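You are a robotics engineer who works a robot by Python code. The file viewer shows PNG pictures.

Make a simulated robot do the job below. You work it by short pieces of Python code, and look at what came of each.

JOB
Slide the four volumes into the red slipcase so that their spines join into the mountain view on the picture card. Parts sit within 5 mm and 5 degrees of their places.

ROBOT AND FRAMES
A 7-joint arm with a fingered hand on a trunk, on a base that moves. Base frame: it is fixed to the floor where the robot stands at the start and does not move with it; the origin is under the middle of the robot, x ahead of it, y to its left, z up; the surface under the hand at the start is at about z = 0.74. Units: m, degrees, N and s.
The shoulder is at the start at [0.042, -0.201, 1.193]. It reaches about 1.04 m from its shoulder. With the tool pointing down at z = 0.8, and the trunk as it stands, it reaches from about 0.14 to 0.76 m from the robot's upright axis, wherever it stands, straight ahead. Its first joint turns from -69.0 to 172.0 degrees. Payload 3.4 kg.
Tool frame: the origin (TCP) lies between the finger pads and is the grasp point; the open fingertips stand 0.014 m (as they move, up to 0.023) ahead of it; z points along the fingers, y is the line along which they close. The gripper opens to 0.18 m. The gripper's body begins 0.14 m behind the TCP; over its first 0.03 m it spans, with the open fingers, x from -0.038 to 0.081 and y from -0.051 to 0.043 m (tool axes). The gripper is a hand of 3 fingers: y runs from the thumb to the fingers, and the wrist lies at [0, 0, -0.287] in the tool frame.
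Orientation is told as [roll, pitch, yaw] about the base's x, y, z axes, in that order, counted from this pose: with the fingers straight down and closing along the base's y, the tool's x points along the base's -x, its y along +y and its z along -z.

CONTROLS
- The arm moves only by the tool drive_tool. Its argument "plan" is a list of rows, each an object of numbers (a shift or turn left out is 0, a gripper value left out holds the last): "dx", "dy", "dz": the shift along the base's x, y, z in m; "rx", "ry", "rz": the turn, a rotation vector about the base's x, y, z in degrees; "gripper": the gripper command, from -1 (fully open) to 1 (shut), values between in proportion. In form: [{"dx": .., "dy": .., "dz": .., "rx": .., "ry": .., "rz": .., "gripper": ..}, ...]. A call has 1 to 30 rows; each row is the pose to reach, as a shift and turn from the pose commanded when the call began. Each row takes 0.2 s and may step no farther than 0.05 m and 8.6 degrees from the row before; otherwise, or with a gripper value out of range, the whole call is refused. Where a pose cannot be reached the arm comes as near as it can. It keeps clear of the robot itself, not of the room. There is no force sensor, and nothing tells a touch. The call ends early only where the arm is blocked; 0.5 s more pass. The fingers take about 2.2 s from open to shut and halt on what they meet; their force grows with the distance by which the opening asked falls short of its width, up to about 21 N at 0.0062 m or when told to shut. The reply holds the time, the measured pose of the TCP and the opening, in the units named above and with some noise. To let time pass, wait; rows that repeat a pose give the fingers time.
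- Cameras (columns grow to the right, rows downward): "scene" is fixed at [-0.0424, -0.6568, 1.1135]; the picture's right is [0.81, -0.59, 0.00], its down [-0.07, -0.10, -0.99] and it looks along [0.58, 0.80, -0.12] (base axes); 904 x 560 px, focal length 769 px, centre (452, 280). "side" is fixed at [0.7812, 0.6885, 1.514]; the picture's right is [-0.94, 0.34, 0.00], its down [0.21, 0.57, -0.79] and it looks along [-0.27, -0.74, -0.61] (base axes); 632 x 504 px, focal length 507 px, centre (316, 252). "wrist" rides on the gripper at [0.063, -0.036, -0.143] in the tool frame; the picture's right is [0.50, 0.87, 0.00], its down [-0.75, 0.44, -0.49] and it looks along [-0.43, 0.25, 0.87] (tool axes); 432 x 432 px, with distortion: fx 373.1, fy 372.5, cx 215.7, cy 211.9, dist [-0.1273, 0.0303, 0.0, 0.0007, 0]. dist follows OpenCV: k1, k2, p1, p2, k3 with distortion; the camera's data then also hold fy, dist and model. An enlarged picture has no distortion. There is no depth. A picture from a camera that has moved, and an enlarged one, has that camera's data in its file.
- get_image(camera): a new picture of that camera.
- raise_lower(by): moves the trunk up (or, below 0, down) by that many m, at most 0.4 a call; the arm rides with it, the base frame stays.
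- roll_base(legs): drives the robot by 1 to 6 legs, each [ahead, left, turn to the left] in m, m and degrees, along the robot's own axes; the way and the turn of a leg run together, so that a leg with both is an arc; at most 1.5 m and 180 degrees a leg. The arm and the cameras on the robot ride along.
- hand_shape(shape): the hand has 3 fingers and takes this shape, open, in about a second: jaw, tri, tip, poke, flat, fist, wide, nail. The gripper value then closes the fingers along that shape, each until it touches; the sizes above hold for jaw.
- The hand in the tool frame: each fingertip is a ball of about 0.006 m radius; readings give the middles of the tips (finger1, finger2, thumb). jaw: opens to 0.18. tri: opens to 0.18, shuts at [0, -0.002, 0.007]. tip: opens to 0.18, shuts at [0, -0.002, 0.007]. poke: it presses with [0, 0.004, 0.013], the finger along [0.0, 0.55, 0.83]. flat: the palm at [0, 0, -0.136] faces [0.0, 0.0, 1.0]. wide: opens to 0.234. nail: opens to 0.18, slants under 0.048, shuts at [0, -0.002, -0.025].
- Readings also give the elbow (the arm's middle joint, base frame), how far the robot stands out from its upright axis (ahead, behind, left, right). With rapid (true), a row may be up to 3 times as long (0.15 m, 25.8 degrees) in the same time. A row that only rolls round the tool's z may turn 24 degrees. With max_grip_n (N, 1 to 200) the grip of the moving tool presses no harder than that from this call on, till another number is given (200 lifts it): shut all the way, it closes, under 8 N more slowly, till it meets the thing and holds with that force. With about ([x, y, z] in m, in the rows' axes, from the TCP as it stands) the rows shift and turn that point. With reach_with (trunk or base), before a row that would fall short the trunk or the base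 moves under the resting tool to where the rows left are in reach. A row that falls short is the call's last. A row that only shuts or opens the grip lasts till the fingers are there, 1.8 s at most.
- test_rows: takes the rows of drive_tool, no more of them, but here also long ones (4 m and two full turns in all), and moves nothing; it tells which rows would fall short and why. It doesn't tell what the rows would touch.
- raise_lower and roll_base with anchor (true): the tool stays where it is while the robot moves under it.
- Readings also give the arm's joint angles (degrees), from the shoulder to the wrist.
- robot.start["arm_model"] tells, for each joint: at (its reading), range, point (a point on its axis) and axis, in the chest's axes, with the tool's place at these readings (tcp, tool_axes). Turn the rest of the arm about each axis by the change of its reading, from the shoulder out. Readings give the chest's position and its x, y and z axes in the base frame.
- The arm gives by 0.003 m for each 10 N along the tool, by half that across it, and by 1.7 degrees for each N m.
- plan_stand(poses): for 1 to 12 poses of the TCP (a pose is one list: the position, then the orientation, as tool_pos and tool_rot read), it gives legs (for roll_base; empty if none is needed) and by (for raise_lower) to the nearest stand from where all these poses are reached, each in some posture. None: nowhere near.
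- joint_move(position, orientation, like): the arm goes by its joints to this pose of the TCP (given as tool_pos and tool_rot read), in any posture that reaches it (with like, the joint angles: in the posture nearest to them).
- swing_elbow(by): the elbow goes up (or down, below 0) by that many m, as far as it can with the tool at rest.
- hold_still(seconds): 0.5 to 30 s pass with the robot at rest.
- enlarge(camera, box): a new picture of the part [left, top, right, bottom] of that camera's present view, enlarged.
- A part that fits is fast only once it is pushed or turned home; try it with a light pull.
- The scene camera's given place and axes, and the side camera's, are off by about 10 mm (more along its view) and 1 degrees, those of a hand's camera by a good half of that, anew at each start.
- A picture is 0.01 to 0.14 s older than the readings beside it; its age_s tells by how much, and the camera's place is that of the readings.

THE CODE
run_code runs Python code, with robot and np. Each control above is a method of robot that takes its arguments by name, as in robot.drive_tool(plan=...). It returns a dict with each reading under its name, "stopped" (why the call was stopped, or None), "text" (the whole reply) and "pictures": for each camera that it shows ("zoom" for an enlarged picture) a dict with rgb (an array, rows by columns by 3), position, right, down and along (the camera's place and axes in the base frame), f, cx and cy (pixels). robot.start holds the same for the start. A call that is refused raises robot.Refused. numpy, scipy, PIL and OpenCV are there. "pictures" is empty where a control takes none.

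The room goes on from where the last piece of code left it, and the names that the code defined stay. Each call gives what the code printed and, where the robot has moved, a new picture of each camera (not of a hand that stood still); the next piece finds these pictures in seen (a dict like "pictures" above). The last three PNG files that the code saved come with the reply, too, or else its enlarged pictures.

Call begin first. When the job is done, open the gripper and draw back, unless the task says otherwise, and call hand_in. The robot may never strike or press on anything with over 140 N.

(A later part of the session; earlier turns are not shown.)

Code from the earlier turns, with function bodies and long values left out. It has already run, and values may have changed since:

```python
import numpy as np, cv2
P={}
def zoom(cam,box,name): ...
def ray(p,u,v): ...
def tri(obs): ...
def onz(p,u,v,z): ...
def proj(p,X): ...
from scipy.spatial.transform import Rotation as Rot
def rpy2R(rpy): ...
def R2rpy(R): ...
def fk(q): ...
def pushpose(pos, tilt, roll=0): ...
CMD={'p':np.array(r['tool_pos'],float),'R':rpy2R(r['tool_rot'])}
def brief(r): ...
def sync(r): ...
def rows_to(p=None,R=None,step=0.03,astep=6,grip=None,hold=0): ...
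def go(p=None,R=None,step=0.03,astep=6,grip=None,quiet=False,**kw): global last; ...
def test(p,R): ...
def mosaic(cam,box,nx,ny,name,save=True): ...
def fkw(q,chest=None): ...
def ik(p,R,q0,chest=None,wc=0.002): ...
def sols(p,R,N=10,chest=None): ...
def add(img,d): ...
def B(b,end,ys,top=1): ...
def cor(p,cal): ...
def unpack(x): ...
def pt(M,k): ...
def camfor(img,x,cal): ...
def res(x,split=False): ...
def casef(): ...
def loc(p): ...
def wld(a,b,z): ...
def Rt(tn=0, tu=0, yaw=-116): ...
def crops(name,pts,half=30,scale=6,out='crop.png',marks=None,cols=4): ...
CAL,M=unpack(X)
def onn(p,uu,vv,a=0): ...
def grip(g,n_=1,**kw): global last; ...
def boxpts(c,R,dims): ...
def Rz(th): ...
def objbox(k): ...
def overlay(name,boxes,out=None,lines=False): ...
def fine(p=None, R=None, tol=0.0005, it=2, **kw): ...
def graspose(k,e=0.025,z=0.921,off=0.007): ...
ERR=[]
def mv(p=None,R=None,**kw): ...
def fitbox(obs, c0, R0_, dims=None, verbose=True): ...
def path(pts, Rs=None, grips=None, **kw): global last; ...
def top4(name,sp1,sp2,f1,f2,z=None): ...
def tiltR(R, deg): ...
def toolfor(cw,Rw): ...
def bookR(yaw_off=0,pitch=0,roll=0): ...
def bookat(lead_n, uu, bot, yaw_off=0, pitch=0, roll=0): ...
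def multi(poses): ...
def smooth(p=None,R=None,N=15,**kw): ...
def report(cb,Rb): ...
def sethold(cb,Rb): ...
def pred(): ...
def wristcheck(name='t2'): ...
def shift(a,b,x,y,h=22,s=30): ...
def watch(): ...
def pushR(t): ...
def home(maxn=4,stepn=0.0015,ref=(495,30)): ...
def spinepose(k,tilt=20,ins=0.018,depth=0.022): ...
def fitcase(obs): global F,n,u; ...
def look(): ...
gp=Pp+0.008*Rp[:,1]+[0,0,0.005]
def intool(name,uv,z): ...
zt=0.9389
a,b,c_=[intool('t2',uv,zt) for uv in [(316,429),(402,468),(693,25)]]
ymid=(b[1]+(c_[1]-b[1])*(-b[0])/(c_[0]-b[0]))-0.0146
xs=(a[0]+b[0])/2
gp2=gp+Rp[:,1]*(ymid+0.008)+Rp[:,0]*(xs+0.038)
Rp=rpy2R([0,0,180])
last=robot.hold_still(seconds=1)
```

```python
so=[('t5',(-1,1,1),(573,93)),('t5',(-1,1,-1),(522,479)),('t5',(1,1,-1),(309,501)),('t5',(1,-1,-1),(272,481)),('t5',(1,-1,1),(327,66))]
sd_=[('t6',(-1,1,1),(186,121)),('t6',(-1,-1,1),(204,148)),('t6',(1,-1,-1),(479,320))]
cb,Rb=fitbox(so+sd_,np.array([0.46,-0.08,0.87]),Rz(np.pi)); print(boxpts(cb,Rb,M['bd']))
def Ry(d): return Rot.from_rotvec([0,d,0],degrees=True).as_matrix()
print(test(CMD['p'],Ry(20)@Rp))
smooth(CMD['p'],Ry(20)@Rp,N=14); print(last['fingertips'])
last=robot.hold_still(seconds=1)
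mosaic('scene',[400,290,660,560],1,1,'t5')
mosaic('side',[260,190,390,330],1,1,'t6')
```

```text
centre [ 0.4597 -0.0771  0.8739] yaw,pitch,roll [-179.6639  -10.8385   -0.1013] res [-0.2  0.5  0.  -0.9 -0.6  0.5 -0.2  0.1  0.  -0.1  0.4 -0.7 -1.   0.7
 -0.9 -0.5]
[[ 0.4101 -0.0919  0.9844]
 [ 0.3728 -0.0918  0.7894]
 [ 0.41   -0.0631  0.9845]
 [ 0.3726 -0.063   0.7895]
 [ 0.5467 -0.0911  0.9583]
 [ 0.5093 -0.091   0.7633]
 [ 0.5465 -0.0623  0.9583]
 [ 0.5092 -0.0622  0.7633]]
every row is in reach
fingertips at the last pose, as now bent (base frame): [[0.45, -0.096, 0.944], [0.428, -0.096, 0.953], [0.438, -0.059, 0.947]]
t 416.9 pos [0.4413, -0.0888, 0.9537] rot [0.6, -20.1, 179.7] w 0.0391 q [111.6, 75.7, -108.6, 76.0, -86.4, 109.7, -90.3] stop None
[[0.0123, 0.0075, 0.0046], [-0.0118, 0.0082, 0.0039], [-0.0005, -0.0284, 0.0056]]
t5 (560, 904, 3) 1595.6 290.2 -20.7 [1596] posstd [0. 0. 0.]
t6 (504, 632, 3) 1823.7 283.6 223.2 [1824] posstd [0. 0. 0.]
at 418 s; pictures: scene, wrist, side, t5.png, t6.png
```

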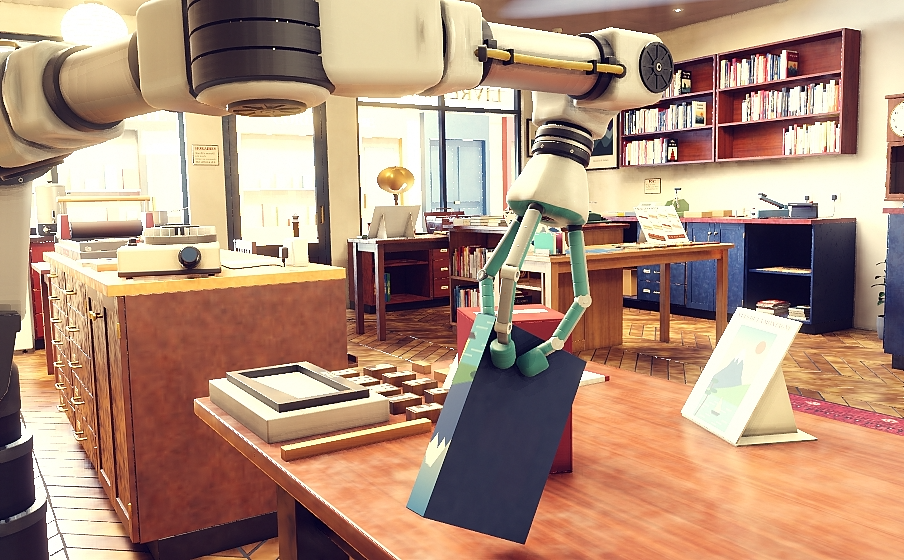

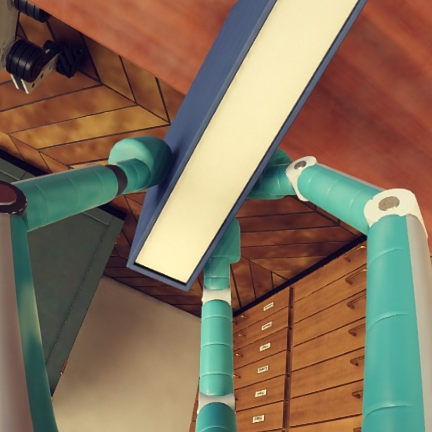

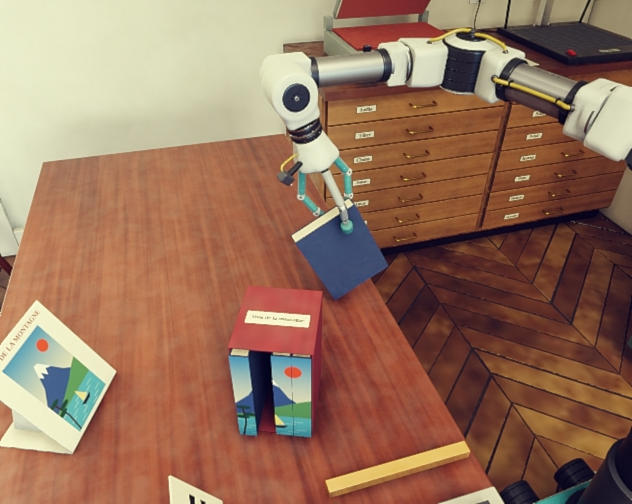

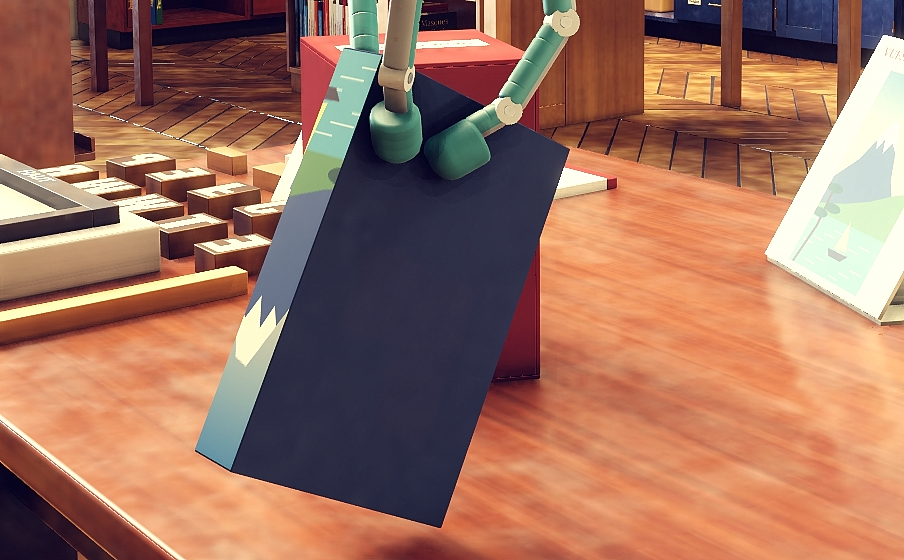

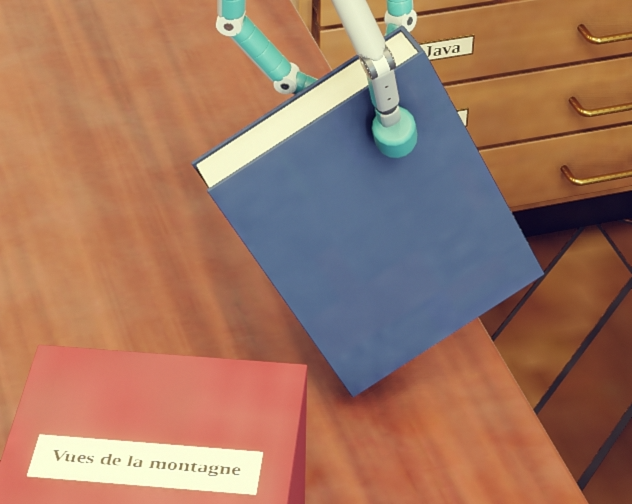

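```python
so=[('t5',(-1,1,1),(570,149)),('t5',(-1,1,-1),(441,527)),('t5',(1,1,-1),(231,472)),('t5',(1,-1,-1),(195,451)),('t5',(1,-1,1),(343,48))]
sd_=[('t6',(-1,1,1),(192,164)),('t6',(-1,-1,1),(209,191)),('t6',(1,-1,-1),(545,273)),('t6',(-1,-1,-1),(356,397)),('t6',(1,1,1),(403,27))]
cb,Rb=fitbox(so+sd_,cb,Ry(20)@Rb); bp=boxpts(cb,Rb,M['bd']); Cn=(bp[5]+bp[7])/2
PT=np.array([0,-0.009,0.005]); Pw=CMD['p']+CMD['R']@PT; print('C',Cn,'P',Pw,'P in book',Rb.T@(Pw-cb))
ang0=-Rot.from_matrix(Rb).as_euler('ZYX',degrees=True)[1]
def arc(Cn,Pw,a0,a1,t0,t1,N,press0=0.001,press1=0.001):
    # roll about the y axis through the corner Cn from book angle a0 to a1; hand tilt t0->t1
    pts=[];Rs=[]
    for s in np.linspace(0,1,N+1)[1:]:
        R=Ry(t0+(t1-t0)*s)@Rp; p=Cn+Ry((a1-a0)*s)@(Pw-Cn)-np.array([0,0,press0+(press1-press0)*s])
        pts.append(p-R@PT);Rs.append(R)
    return pts,Rs
dz=Cn[2]-M['z']; C1=Cn-[0,0,dz]; P1=Pw-[0,0,dz]
pts,Rs=arc(C1,P1,ang0,55,20,22,16); print(dz,pts[0],pts[-1]); print(multi([(pts[0],Rs[0]),(pts[-1],Rs[-1])]))
mv(CMD['p']-[0,0,dz+0.001],step=0.003)
path(pts,Rs); print(last['fingertips'])
mosaic('scene',[400,290,700,560],1,1,'t5')
mosaic('side',[240,190,390,330],1,1,'t6')
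```

```text
centre [ 0.4374 -0.0765  0.8722] yaw,pitch,roll [-179.263   -26.7514   -0.5901] res [-1.2  0.2 -0.5  0.6 -0.4 -0.2 -0.1  0.2  0.5 -0.4  0.3 -0.6 -0.2  0.9
 -1.   0.3 -2.4 -0.1  0.1 -1.2]
C [ 0.4548 -0.0752  0.7523] P [ 0.4383 -0.081   0.9493] P in book [0.034  0.0038 0.0692]
0.011902458888166323 [ 0.4461 -0.09    0.9415] [ 0.5354 -0.09    0.9254]
every row is in reach
fingertips at the last pose, as now bent (base frame): [[0.545, -0.096, 0.915], [0.523, -0.096, 0.925], [0.533, -0.059, 0.918]]
t 419.3 pos [0.4408, -0.0897, 0.9422] rot [0.6, -20.1, 179.7] w 0.0391 q [110.2, 75.8, -108.8, 76.2, -86.4, 108.1, -90.3] stop None
!! time: 423.0
tool_pos: [0.5379, -0.0867, 0.9326]
tool_rot: [0.0, -22.3, 180.0]
gripper_width: 0.0399
shape: jaw
fingertips: [[0.0116, 0.0079, 0.0049], [-0.0109, 0.0083, 0.0039], [0.0009, -0.0292, 0.0058]]
joint angles: [101.1, 57.4, -106.7, 48.0, -84.2, 107.0, -100.7]
elbow: [0.2886, -0.0538, 1.2307]
joints allow a turn about the tool's z of: [270.0, -70.0]
trunk travel left (down, up): [-0.308, 0.234]
robot x, y, heading: [0.0195, 0.4574, -0.1]
stands out: [0.683, 0.263, 0.257, 0.654]
chest position: [0.0402, 0.4526, 1.2097]
chest axes: [[0.9981, -0.0006, -0.0614], [0.0009, 1.0, 0.0044], [0.0614, -0.0045, 0.9981]]
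Traceback (most recent call last):
  File "code84", line 17, in <module>
    path(pts,Rs); print(last['fingertips'])
    ~~~~^^^^^^^^
  File "code26", line 17, in path
    print('!!',last['text']); sync(last); raise RuntimeError('short')
                                          ^^^^^^^^^^^^^^^^^^^^^^^^^^^
RuntimeError: short
at 423 s; pictures: scene, wrist, side
```

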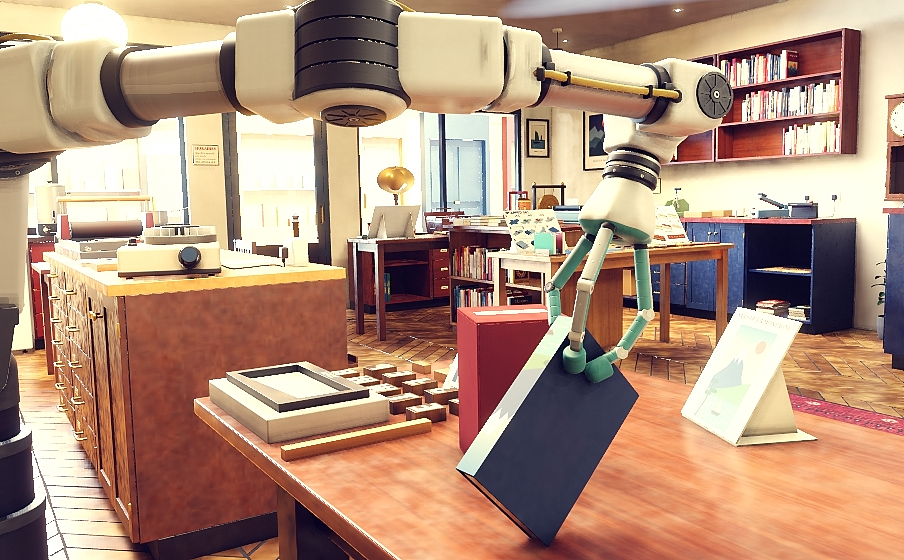

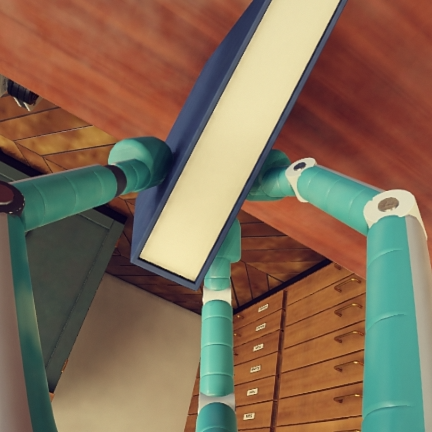

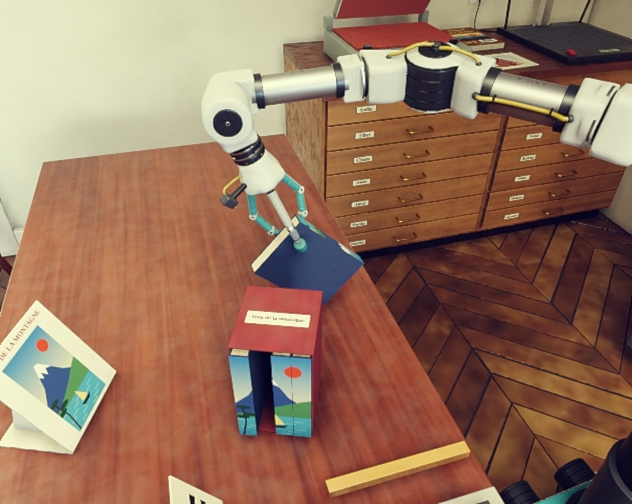

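```python
CMD['p']=pts[-1].copy();CMD['R']=Rs[-1].copy()
last=robot.drive_tool(plan=[dict(dz=0.003),dict(dz=0.006)]); CMD['p']=CMD['p']+[0,0,0.006]; brief(last); print(CMD['p'],last['fingertips'])
mosaic('scene',[400,290,700,560],1,1,'t5')
mosaic('side',[240,190,390,330],1,1,'t6')
```

```text
t 423.8 pos [0.5364, -0.087, 0.9338] rot [0.1, -22.4, 179.9] w 0.0398 q [101.3, 57.6, -106.7, 48.5, -84.4, 107.2, -100.4] stop None
[ 0.5354 -0.09    0.9314] [[0.0116, 0.0079, 0.0049], [-0.0109, 0.0083, 0.0039], [0.0009, -0.0292, 0.0058]]
t5 (560, 904, 3) 1595.6 248.7 -20.7 [1596] posstd [0. 0. 0.]
t6 (504, 632, 3) 1823.7 319.6 223.2 [1824] posstd [0. 0. 0.]
at 424 s; pictures: scene, wrist, side, t5.png, t6.png
```

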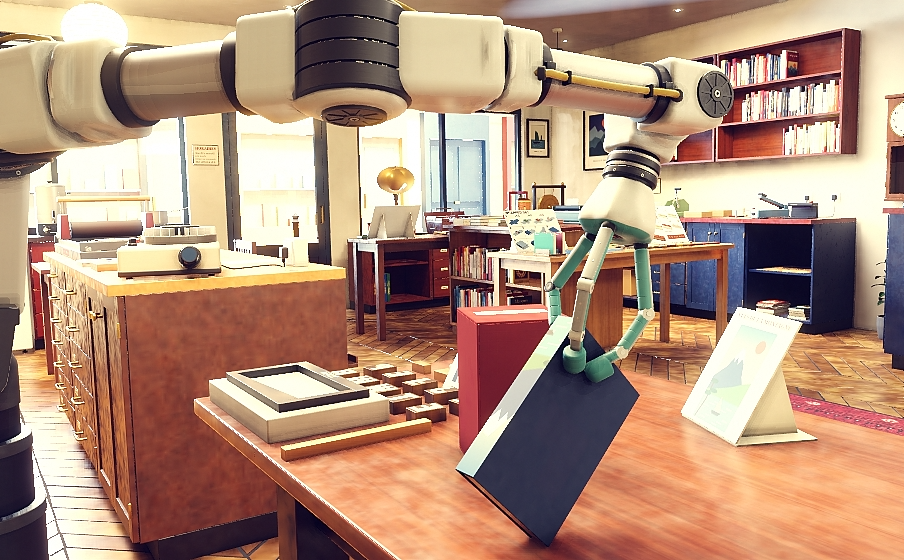

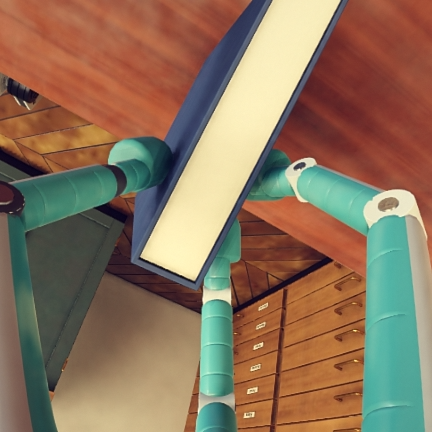

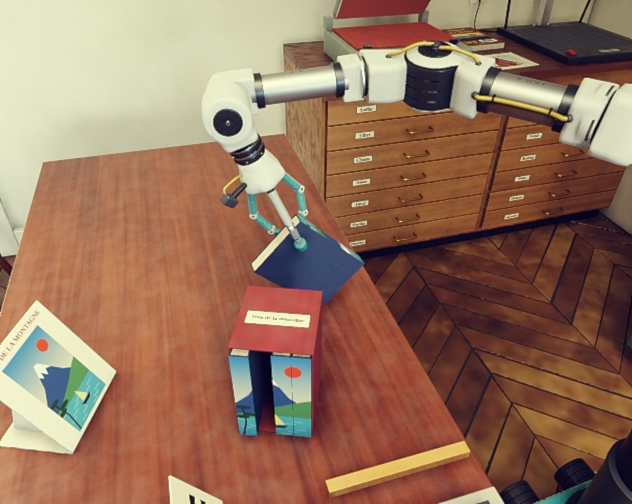

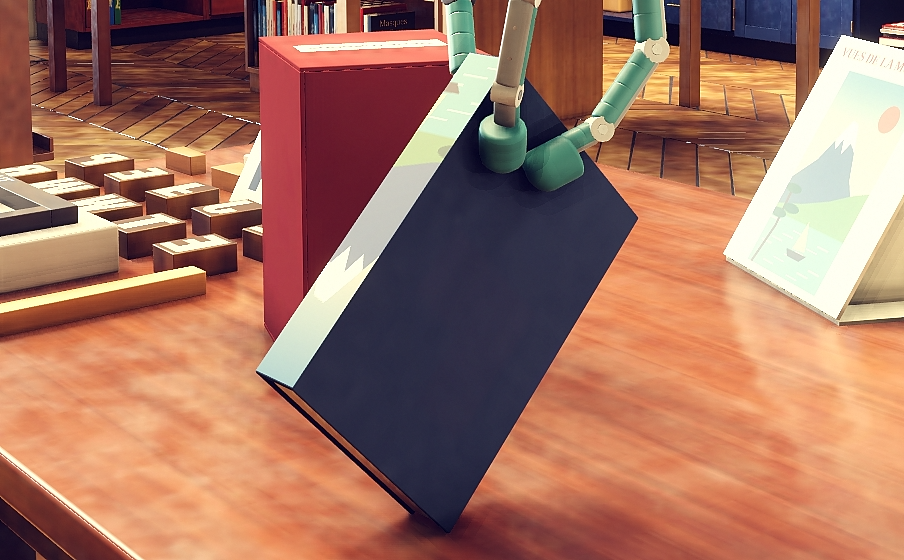

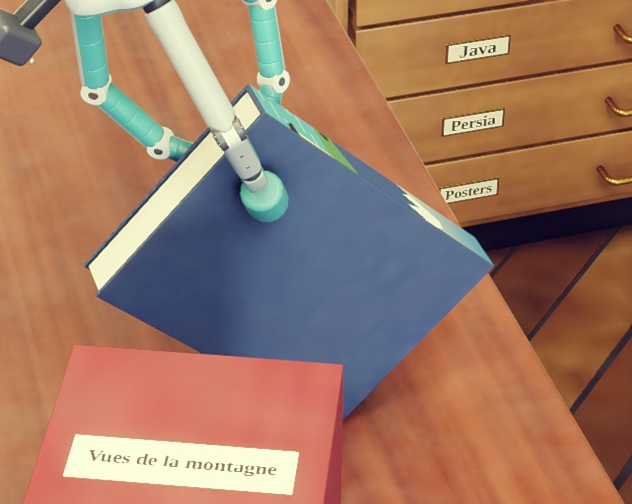

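```python
so=[('t5',(-1,1,1),(638,218)),('t5',(-1,1,-1),(448,533)),('t5',(1,1,-1),(292,389)),('t5',(1,-1,-1),(255,372)),('t5',(1,-1,1),(470,53))]
sd_=[('t6',(-1,1,1),(85,265)),('t6',(-1,-1,1),(97,296)),('t6',(1,-1,-1),(493,266)),('t6',(1,1,1),(248,84))]
cb,Rb=fitbox(so+sd_,cb+[0.06,0,0],Ry(18)@Rb); bp=boxpts(cb,Rb,M['bd']); Cn=(bp[5]+bp[7])/2; print(bp[5],bp[7])
Pw=np.array(last['tool_pos'])+CMD['R']@PT; print('C',Cn,'P',Pw,'P in book',Rb.T@(Pw-cb), np.linalg.norm((Pw-Cn)[[0,2]]))
print(Rb)
```

```text
centre [ 0.5099 -0.076   0.8587] yaw,pitch,roll [-179.9344  -45.1839   -0.7448] res [ 0.  -0.1  0.2  0.2 -0.1  0.2  0.5 -0.2  0.8 -0.7 -0.2  0.3  0.3 -0.
  1.1  0.2  0.5  0.4]
[ 0.4884 -0.0891  0.7393] [ 0.4886 -0.0603  0.7395]
C [ 0.4885 -0.0747  0.7394] P [ 0.5345 -0.078   0.9292] P in book [0.0326 0.0012 0.0672] 0.19525563799316836
[[-0.7048 -0.0081  0.7093]
 [-0.0008 -0.9999 -0.0122]
 [ 0.7094 -0.0092  0.7048]]
at 424 s; pictures: none, as the robot has not moved
```

```python
Pc=CMD['p']+CMD['R']@PT
P1=np.array([0.5340,Pc[1]+0.001,0.9275]); C1=np.array([0.4885,P1[1],0.7394])
pts,Rs=arc(C1,P1,45.2,68,22,10,12,0.0003,0.0003); P2=pts[-1]+Rs[-1]@PT+[0,0,0.0003]
pts2,Rs2=arc(C1,P2,68,90,10,0,14,0.0003,0.0)
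print(pts[0]-CMD['p'],pts[-1],pts2[-1]); print(multi([(pts[-1],Rs[-1]),(pts2[-1],Rs2[-1])]))
path(pts,Rs); print(CMD['p'],last['fingertips'])
mosaic('scene',[440,290,740,560],1,1,'t5')
```

```text
[ 0.0066  0.001  -0.0011] [ 0.6042 -0.089   0.8998] [ 0.6533 -0.089   0.8458]
every row is in reach
fingertips at the last pose, as now bent (base frame): [[0.664, -0.095, 0.84], [0.642, -0.095, 0.841], [0.653, -0.058, 0.839]]
t 426.6 pos [0.6062, -0.0873, 0.9008] rot [0.2, -10.5, 179.7] w 0.0395 q [97.7, 55.7, -103.4, 45.1, -83.8, 94.9, -100.9] stop None
[ 0.6042 -0.089   0.8998] [[0.012, 0.0083, 0.006], [-0.0109, 0.0083, 0.0039], [0.0009, -0.0292, 0.0058]]
t5 (560, 904, 3) 1595.6 165.8 -20.7 [1596] posstd [0. 0. 0.]
at 427 s; pictures: scene, wrist, side, t5.png
```

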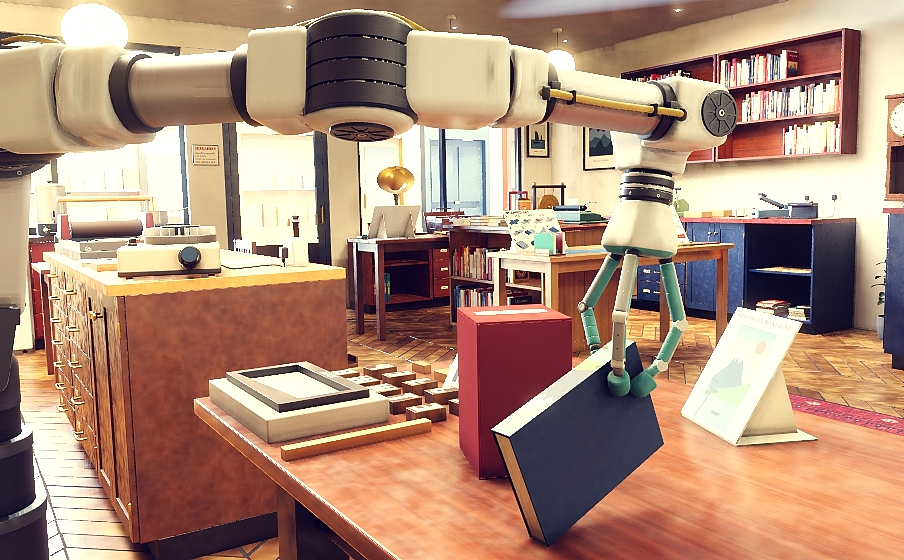

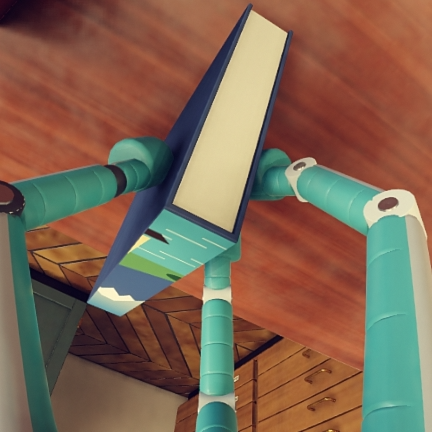

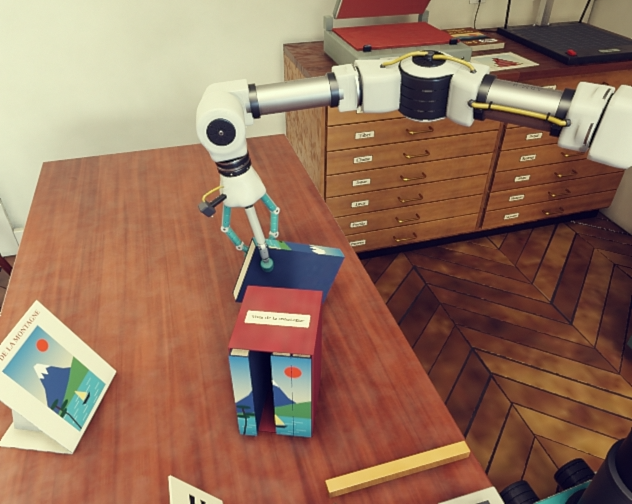

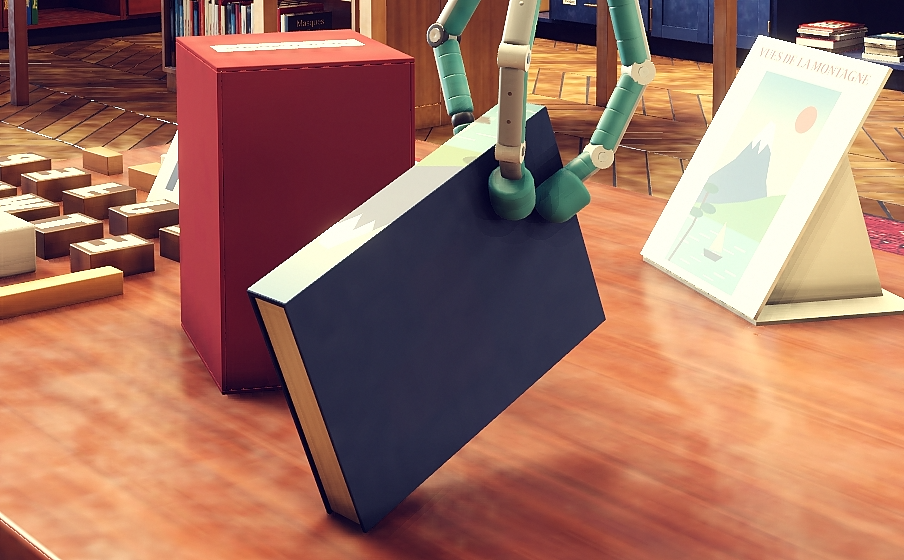

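```python
path(pts2,Rs2); print(CMD['p'],last['fingertips'])
mosaic('scene',[470,330,730,560],1,1,'t5')
mosaic('wrist',[0,0,432,432],2,2,'t2')
```

```text
t 429.8 pos [0.6516, -0.0875, 0.8477] rot [0.2, -0.2, 179.7] w 0.0395 q [91.3, 55.7, -100.5, 45.1, -82.7, 80.5, -100.9] stop None
[ 0.6533 -0.089   0.8458] [[0.0112, 0.0079, 0.005], [-0.0109, 0.0083, 0.0039], [0.0009, -0.0292, 0.0058]]
t5 (560, 904, 3) 1873.1 91.7 -121.7 [1873] posstd [0. 0. 0.]
t2 (866, 866, 3) 684.5 433.2 424.0 [684, 686, 681, 682] posstd [0. 0. 0.]
at 430 s; pictures: scene, wrist, side, t5.png, t2.png
```

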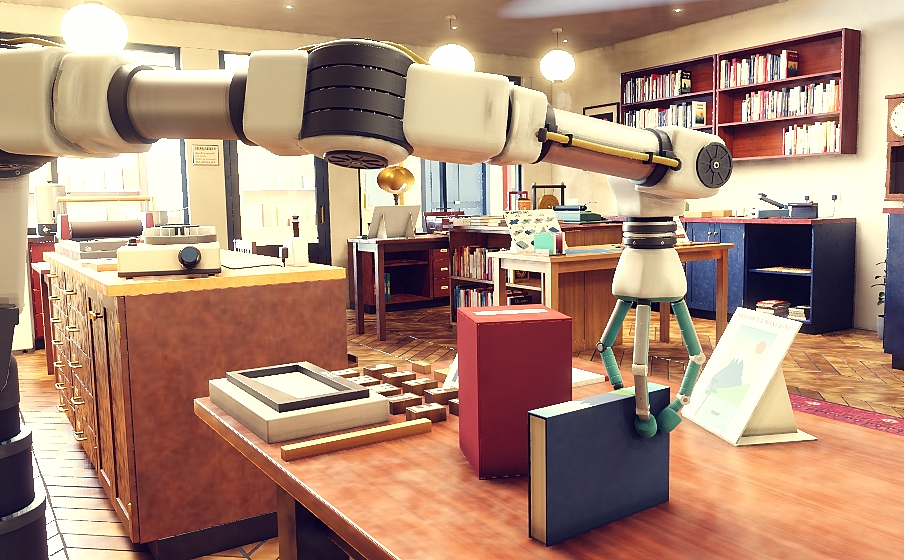

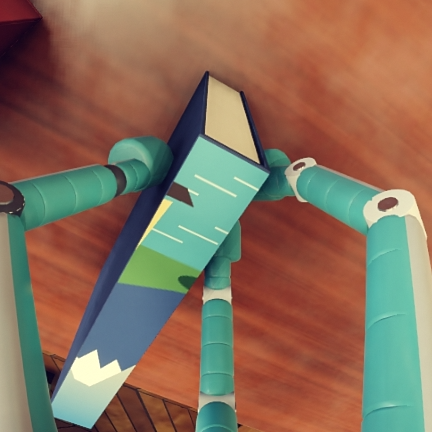

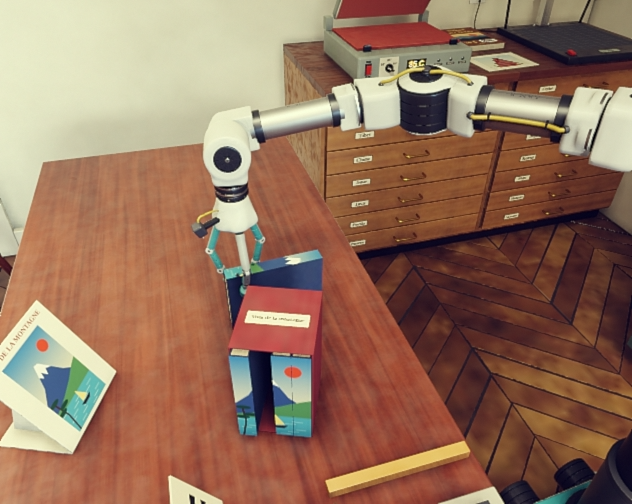

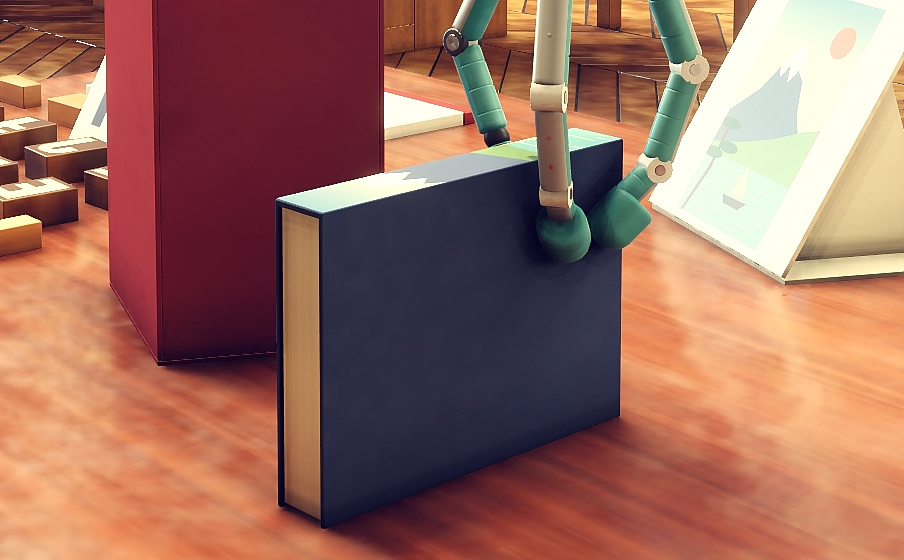

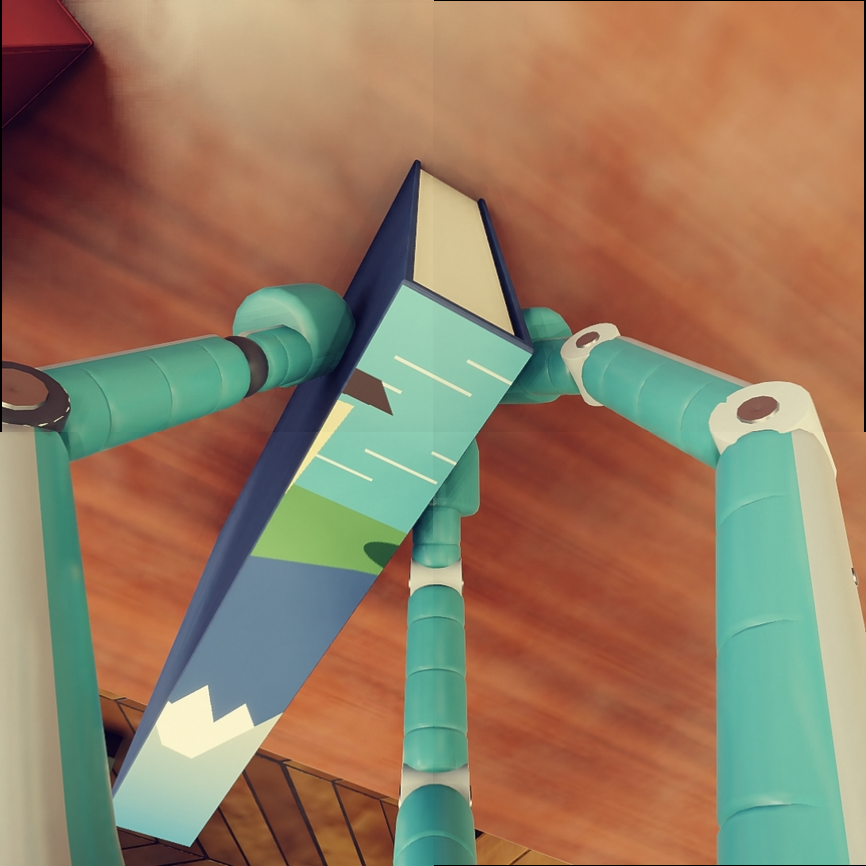

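```python
print(CMD['p'], R2rpy(CMD['R']))
print({k:(v if k!='pictures' and k!='text' else None) for k,v in last.items()})
import inspect
print(M)
```

```text
[ 0.6533 -0.089   0.8458] [  0.   0. 180.]
{'stopped': None, 'text': None, 'time': 429.8, 'tool_pos': [0.6516, -0.0875, 0.8477], 'tool_rot': [0.2, -0.2, 179.7], 'gripper_width': 0.0395, 'shape': 'jaw', 'fingertips': [[0.0112, 0.0079, 0.005], [-0.0109, 0.0083, 0.0039], [0.0009, -0.0292, 0.0058]], 'joint angles': [91.3, 55.7, -100.5, 45.1, -82.7, 80.5, -100.9], 'elbow': [0.2969, -0.0435, 1.195], "joints allow a turn about the tool's z of": [270.0, -70.0], 'trunk travel left (down, up)': [-0.316, 0.227], 'robot x, y, heading': [0.0196, 0.4574, -0.1], 'stands out': [0.719, 0.264, 0.257, 0.651], 'chest position': [0.0402, 0.4517, 1.2092], 'chest axes': [[0.9981, -0.0007, -0.0611], [0.001, 1.0, 0.0054], [0.0611, -0.0054, 0.9981]], 'pictures': None}
{'z': np.float64(0.7403775604008325), 'c': array([0.6383, 0.1418, 1.1194]), 'cd': array([0.1387, 0.1271, 0.2073]), 'bd': array([0.139 , 0.0288, 0.1985]), 1: array([ 0.445 , -0.0435, -3.0962]), 2: array([0.4581, 0.1594, 2.8178]), 3: array([ 0.5403, -0.1107, -0.0374]), 4: array([ 0.4571,  0.0718, -3.0679])}
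at 430 s; pictures: none, as the robot has not moved
```

```python
for g in (0.6,0.55,0.48,0.4,0.25): grip(g,3)
mv(CMD['p']+np.array([0,0,0.07]),step=0.015)
mosaic('side',[230,150,450,400],2,2,'t6')
mosaic('scene',[480,250,800,500],2,2,'t7')
```

```text
g 0.6 w 0.0401 [[0.0121, 0.0077, 0.0047], [-0.0118, 0.0082, 0.004], [0.0, -0.0283, 0.0053]] None
g 0.55 w 0.0373 [[0.0106, 0.0086, 0.0049], [-0.0114, 0.0088, 0.0062], [-0.0002, -0.0307, 0.0065]] None
g 0.48 w 0.045 [[0.0259, 0.0144, 0.0073], [-0.025, 0.0138, 0.007], [-0.0002, -0.0289, 0.0069]] None
g 0.4 w 0.0531 [[0.0289, 0.0169, 0.0076], [-0.0287, 0.0169, 0.0075], [0.0004, -0.034, 0.0081]] None
g 0.25 w 0.0669 [[0.0348, 0.0199, 0.0082], [-0.0349, 0.0195, 0.007], [0.0004, -0.0397, 0.008]] None
t 438.1 pos [0.6523, -0.0871, 0.9145] rot [0.2, 0.2, 179.7] w 0.0669 q [97.7, 57.0, -99.5, 47.0, -84.8, 86.9, -100.0] stop None
t6 (1008, 1076, 3) 2042.5 441.0 411.3 [2042, 2042, 2042, 2042] posstd [0. 0. 0.]
t7 (1120, 1621, 3) 3446.4 -31.8 134.4 [3446, 3446, 3446, 3446] posstd [0. 0. 0.]
at 438 s; pictures: scene, wrist, side, t6.png, t7.png
```

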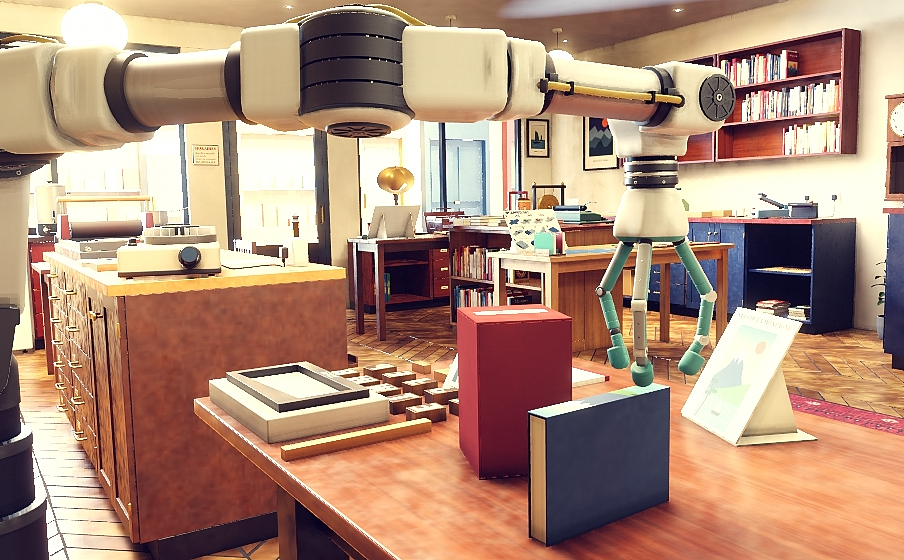

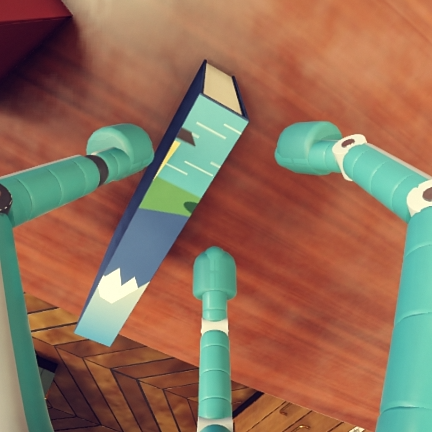

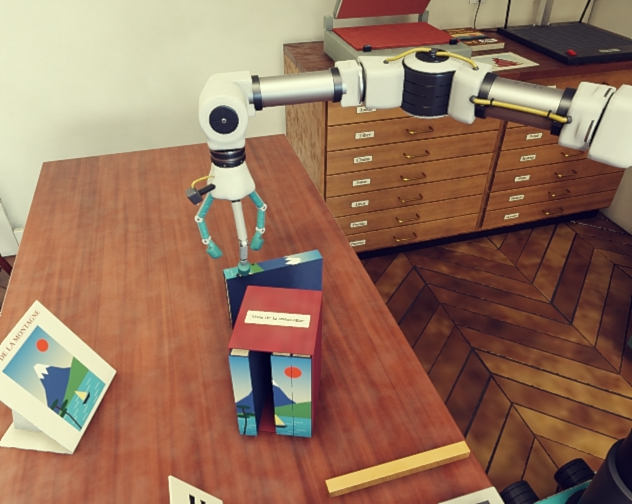

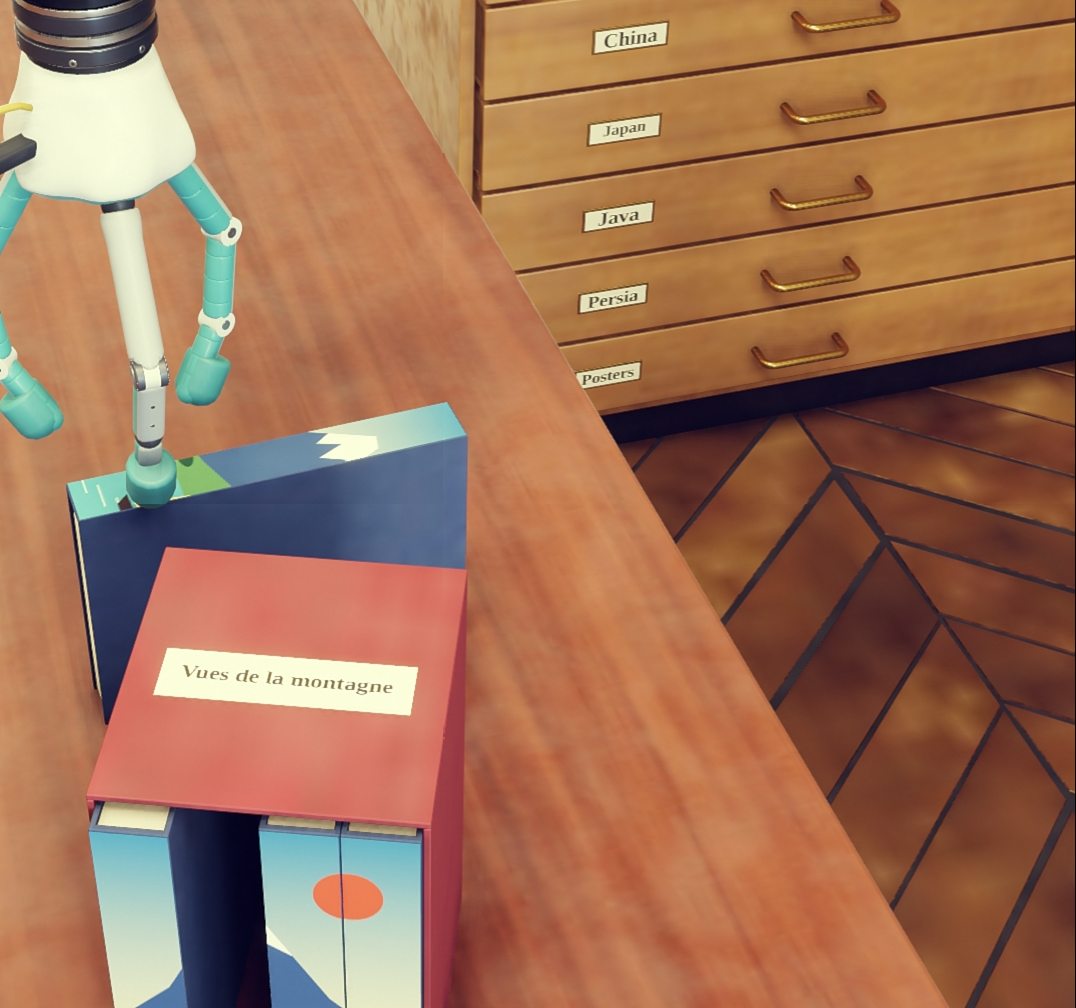

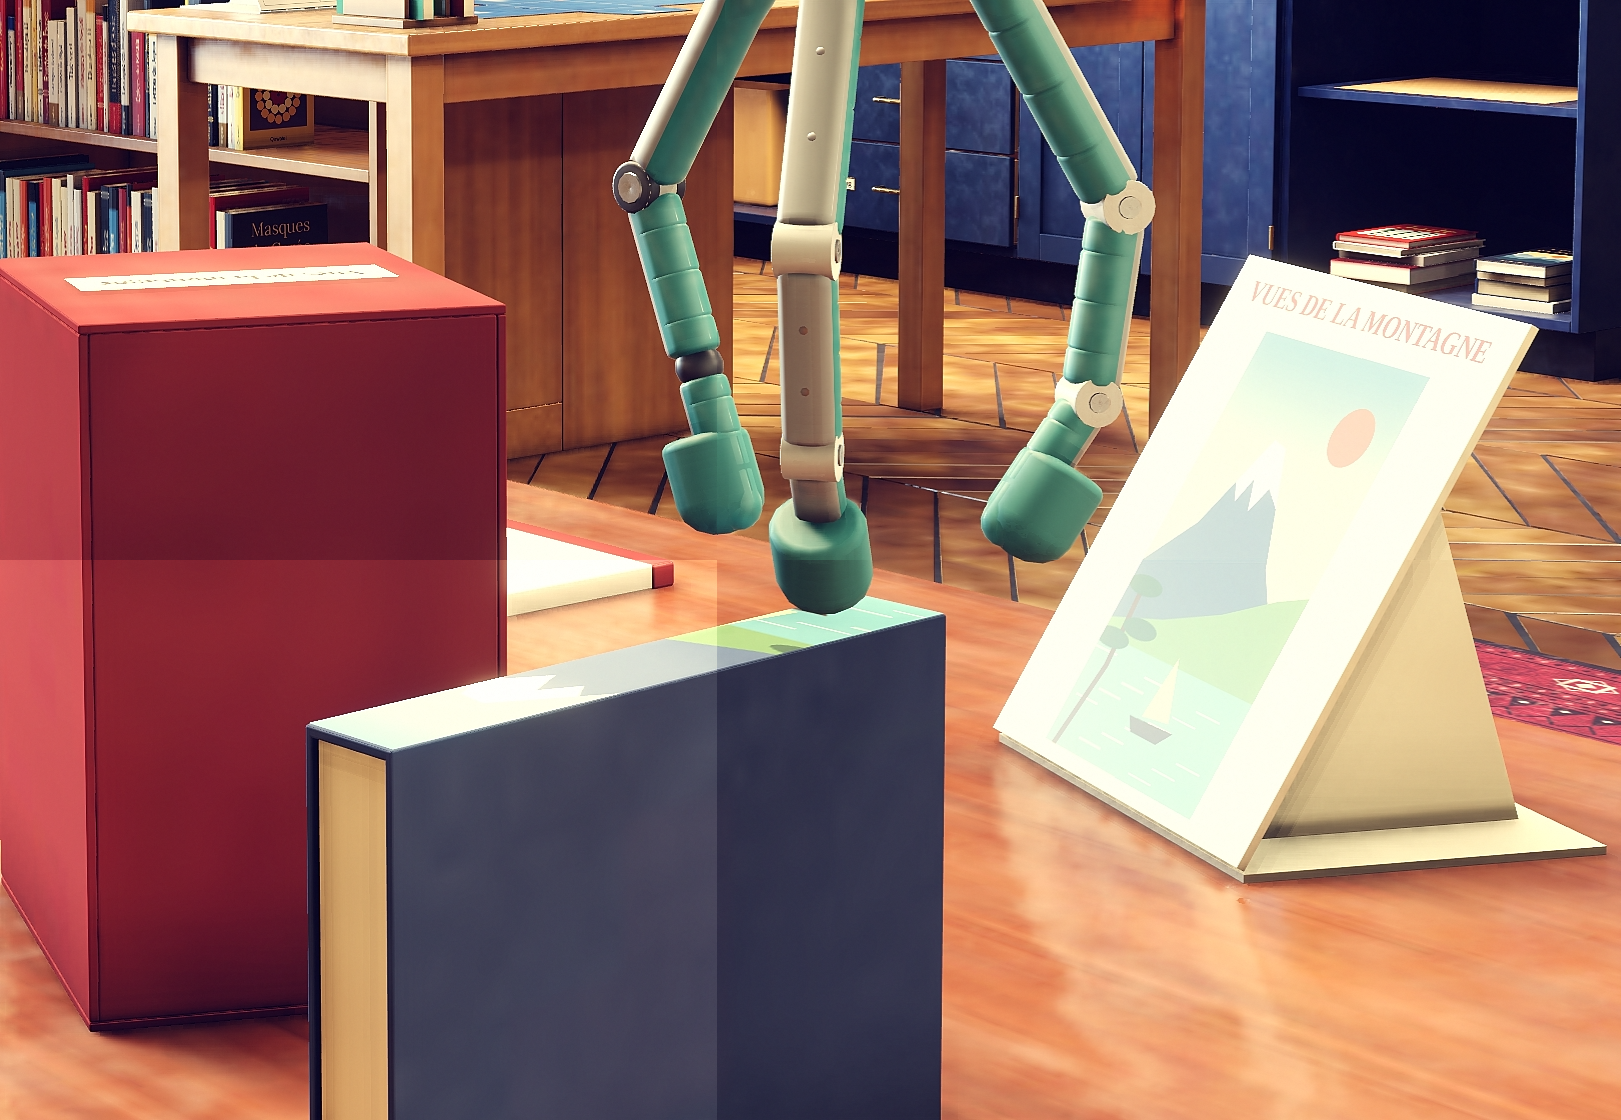

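```python
R0=np.array([[0,0,1],[0,1,0],[-1,0,0]],float).T
print(np.linalg.det(R0))
obs=[('t7',(1,1,1),(307,725)),('t7',(1,-1,1),(390,752)),('t7',(1,-1,-1),(945,615)),('t6',(1,-1,1),(447,403)),('t6',(1,1,1),(467,435)),('t6',(1,-1,-1),(66,485)),('t6',(1,1,-1),(79,519))]
cb,Rb=fitbox(obs,np.array([0.588,-0.075,0.81]),R0)
print(Rb)
for k in [(1,1,1),(1,-1,1),(1,1,-1),(1,-1,-1),(-1,1,-1),(-1,-1,-1)]: print(k,cb+Rb@(np.array(k)*M['bd']/2))
print(np.array(ERR[-6:]))
```

```text
1.0
centre [ 0.586  -0.0746  0.8095] yaw,pitch,roll [-89.3598 -89.3856  89.2549] res [ 0.1 -0.5  0.7  0.1  0.6 -0.4  1.1  0.6  0.6  0.4  1.3 -0.1  0.4  1.3]
[[ 0.0001  0.0018 -1.    ]
 [-0.0107  0.9999  0.0018]
 [ 0.9999  0.0107  0.0001]]
(1, 1, 1) [ 0.4868 -0.0607  0.8792]
(1, -1, 1) [ 0.4867 -0.0895  0.8789]
(1, 1, -1) [ 0.6853 -0.0611  0.8791]
(1, -1, -1) [ 0.6852 -0.0899  0.8788]
(-1, 1, -1) [ 0.6853 -0.0596  0.7401]
(-1, -1, -1) [ 0.6852 -0.0884  0.7398]
[[-0.0001  0.0018 -0.0016 -0.2193  0.6016 -0.1435]
 [-0.0005 -0.0001 -0.002  -0.2517  0.5066 -0.0439]
 [ 0.0014  0.002  -0.0016 -0.4     0.001  -0.3   ]
 [ 0.0013  0.0012 -0.0003 -0.5634  0.1015 -0.0943]
 [ 0.0008  0.0003  0.0011 -0.5634  0.1015 -0.0943]
 [-0.001   0.0019 -0.0013 -0.2005 -0.1995 -0.3003]]
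at 438 s; pictures: none, as the robot has not moved
```

```python
mv(np.array([0.62,-0.089,0.97]),step=0.02)
last=robot.roll_base(legs=[[0.085,0,0]],anchor=True); print(last['text'])
rs=[]
for i in range(6):
    last=robot.hold_still(seconds=0.5); rs.append(np.r_[last['tool_pos'],Rot.from_matrix(rpy2R(last['tool_rot'])@CMD['R'].T).as_rotvec(degrees=True)])
rs=np.array(rs); print(rs.mean(0),rs.std(0),CMD['p'])
```

```text
!! time: 439.4
tool_pos: [0.6196, -0.0858, 0.9687]
tool_rot: [0.3, 0.1, 179.7]
gripper_width: 0.0669
shape: jaw
fingertips: [[0.0348, 0.0199, 0.0082], [-0.0349, 0.0195, 0.007], [0.0004, -0.0397, 0.008]]
joint angles: [104.2, 62.7, -100.2, 56.6, -86.2, 92.0, -96.3]
elbow: [0.2576, -0.0693, 1.2458]
joints allow a turn about the tool's z of: [270.0, -70.0]
trunk travel left (down, up): [-0.316, 0.227]
robot x, y, heading: [0.0194, 0.4574, -0.1]
stands out: [0.686, 0.264, 0.257, 0.65]
chest position: [0.0406, 0.4496, 1.2127]
chest axes: [[0.9982, -0.0005, -0.0606], [0.0009, 1.0, 0.0062], [0.0606, -0.0062, 0.9981]]
Traceback (most recent call last):
  File "code92", line 1, in <module>
    mv(np.array([0.62,-0.089,0.97]),step=0.02)
    ~~^^^^^^^^^^^^^^^^^^^^^^^^^^^^^^^^^^^^^^^^
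  File "code23", line 5, in mv
    go(p,R,**kw); ERR.append(np.r_[np.array(last['tool_pos'])-CMD['p'],Rot.from_matrix(rpy2R(last['tool_rot'])@CMD['R'].T).as_rotvec(degrees=True)]); return last
    ~~^^^^^^^^^^
  File "code8", line 31, in go
    print('!!',last['text']); sync(last); raise RuntimeError('move fell short')
                                          ^^^^^^^^^^^^^^^^^^^^^^^^^^^^^^^^^^^^^
RuntimeError: move fell short
at 439 s; pictures: scene, wrist, side
```

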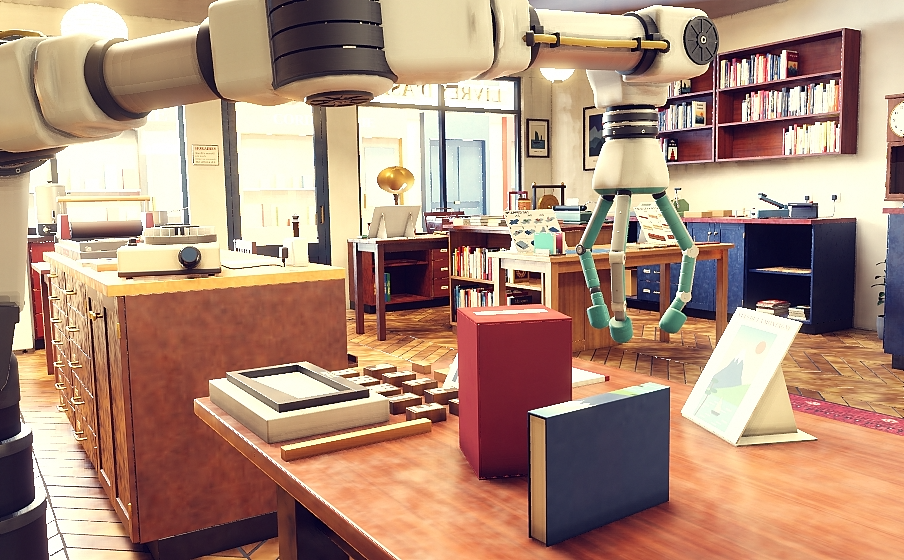

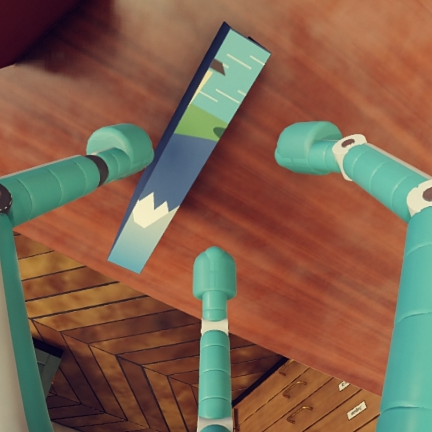

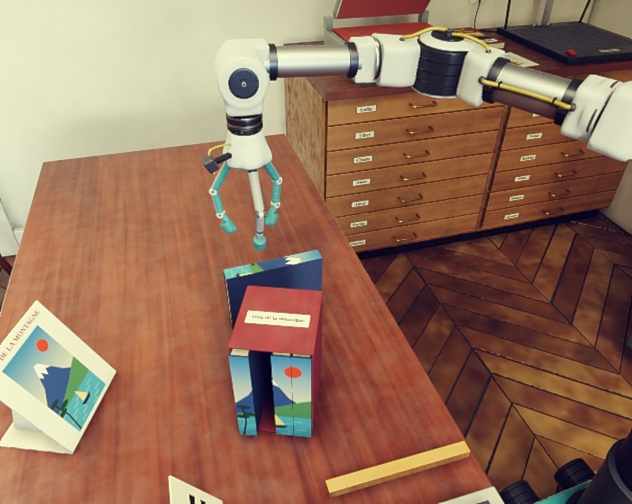

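```python
print(last['stopped'])
Rlie=R0.copy()
R0=np.diag([-1.,1,-1])
print(rpy2R([0,0,180]).round(3),Rp.round(3))
# which globals do the helpers use?
import types
names=set()
for k_,v_ in list(globals().items()):
    if isinstance(v_,types.FunctionType) and v_.__code__.co_filename.startswith('code'):
        def allnames(c):
            s=set(c.co_names)
            for x in c.co_consts:
                if isinstance(x,types.CodeType): s|=allnames(x)
            return s
        names|={x for x in allnames(v_.__code__) if x in globals() and not isinstance(globals()[x],(types.FunctionType,types.ModuleType))}
print(sorted(names))
```

```text
None
[[ 1. -0.  0.]
 [-0. -1.  0.]
 [ 0.  0. -1.]] [[ 1. -0.  0.]
 [-0. -1.  0.]
 [ 0.  0. -1.]]
['AM', 'CAL', 'CAMF', 'CMD', 'EDG', 'ERR', 'F', 'H', 'HI', 'LO', 'M', 'M0c', 'OBS', 'OFF', 'P', 'PT', 'R0', 'REF', 'Rot', 'Rp', 'WN', 'last', 'n', 'rng', 'robot', 'u', 'x']
at 439 s; pictures: none, as the robot has not moved
```

```python
CMD['p']=np.array([0.62,-0.089,0.97]); CMD['R']=Rp.copy()
def avg(N=6):
    global last
    rs=[]
    for i in range(N):
        last=robot.hold_still(seconds=0.5); rs.append(np.r_[np.array(last['tool_pos'])-CMD['p'],Rot.from_matrix(rpy2R(last['tool_rot'])@CMD['R'].T).as_rotvec(degrees=True)])
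    rs=np.array(rs); print('offset',rs.mean(0),'sd',rs.std(0)); return rs.mean(0)
o0=avg()
last=robot.roll_base(legs=[[0.085,0,0]],anchor=True); print(last['text'])
o1=avg()
```

```text
offset [-0.0006  0.0032 -0.0009 -0.3003 -0.0992 -0.3003] sd [0.     0.0001 0.     0.     0.     0.    ]
time: 444.6
tool_pos: [0.6206, -0.0865, 0.9686]
tool_rot: [0.3, 0.2, 179.9]
gripper_width: 0.0669
shape: jaw
fingertips: [[0.0348, 0.0199, 0.0082], [-0.0349, 0.0195, 0.007], [0.0004, -0.0397, 0.008]]
joint angles: [106.0, 76.3, -98.4, 76.4, -88.7, 94.2, -89.9]
elbow: [0.2621, -0.11, 1.2323]
trunk travel left (down, up): [-0.318, 0.224]
robot x, y, heading: [0.1066, 0.4591, -0.2]
stands out: [0.601, 0.273, 0.257, 0.662]
chest position: [0.1266, 0.449, 1.2128]
chest axes: [[0.9982, 0.001, -0.0603], [-0.0006, 1.0, 0.0066], [0.0603, -0.0065, 0.9982]]
offset [ 0.0002  0.0031 -0.0015 -0.3001 -0.0997 -0.1003] sd [0.     0.0003 0.0001 0.     0.     0.    ]
at 448 s; pictures: scene, wrist, side
```

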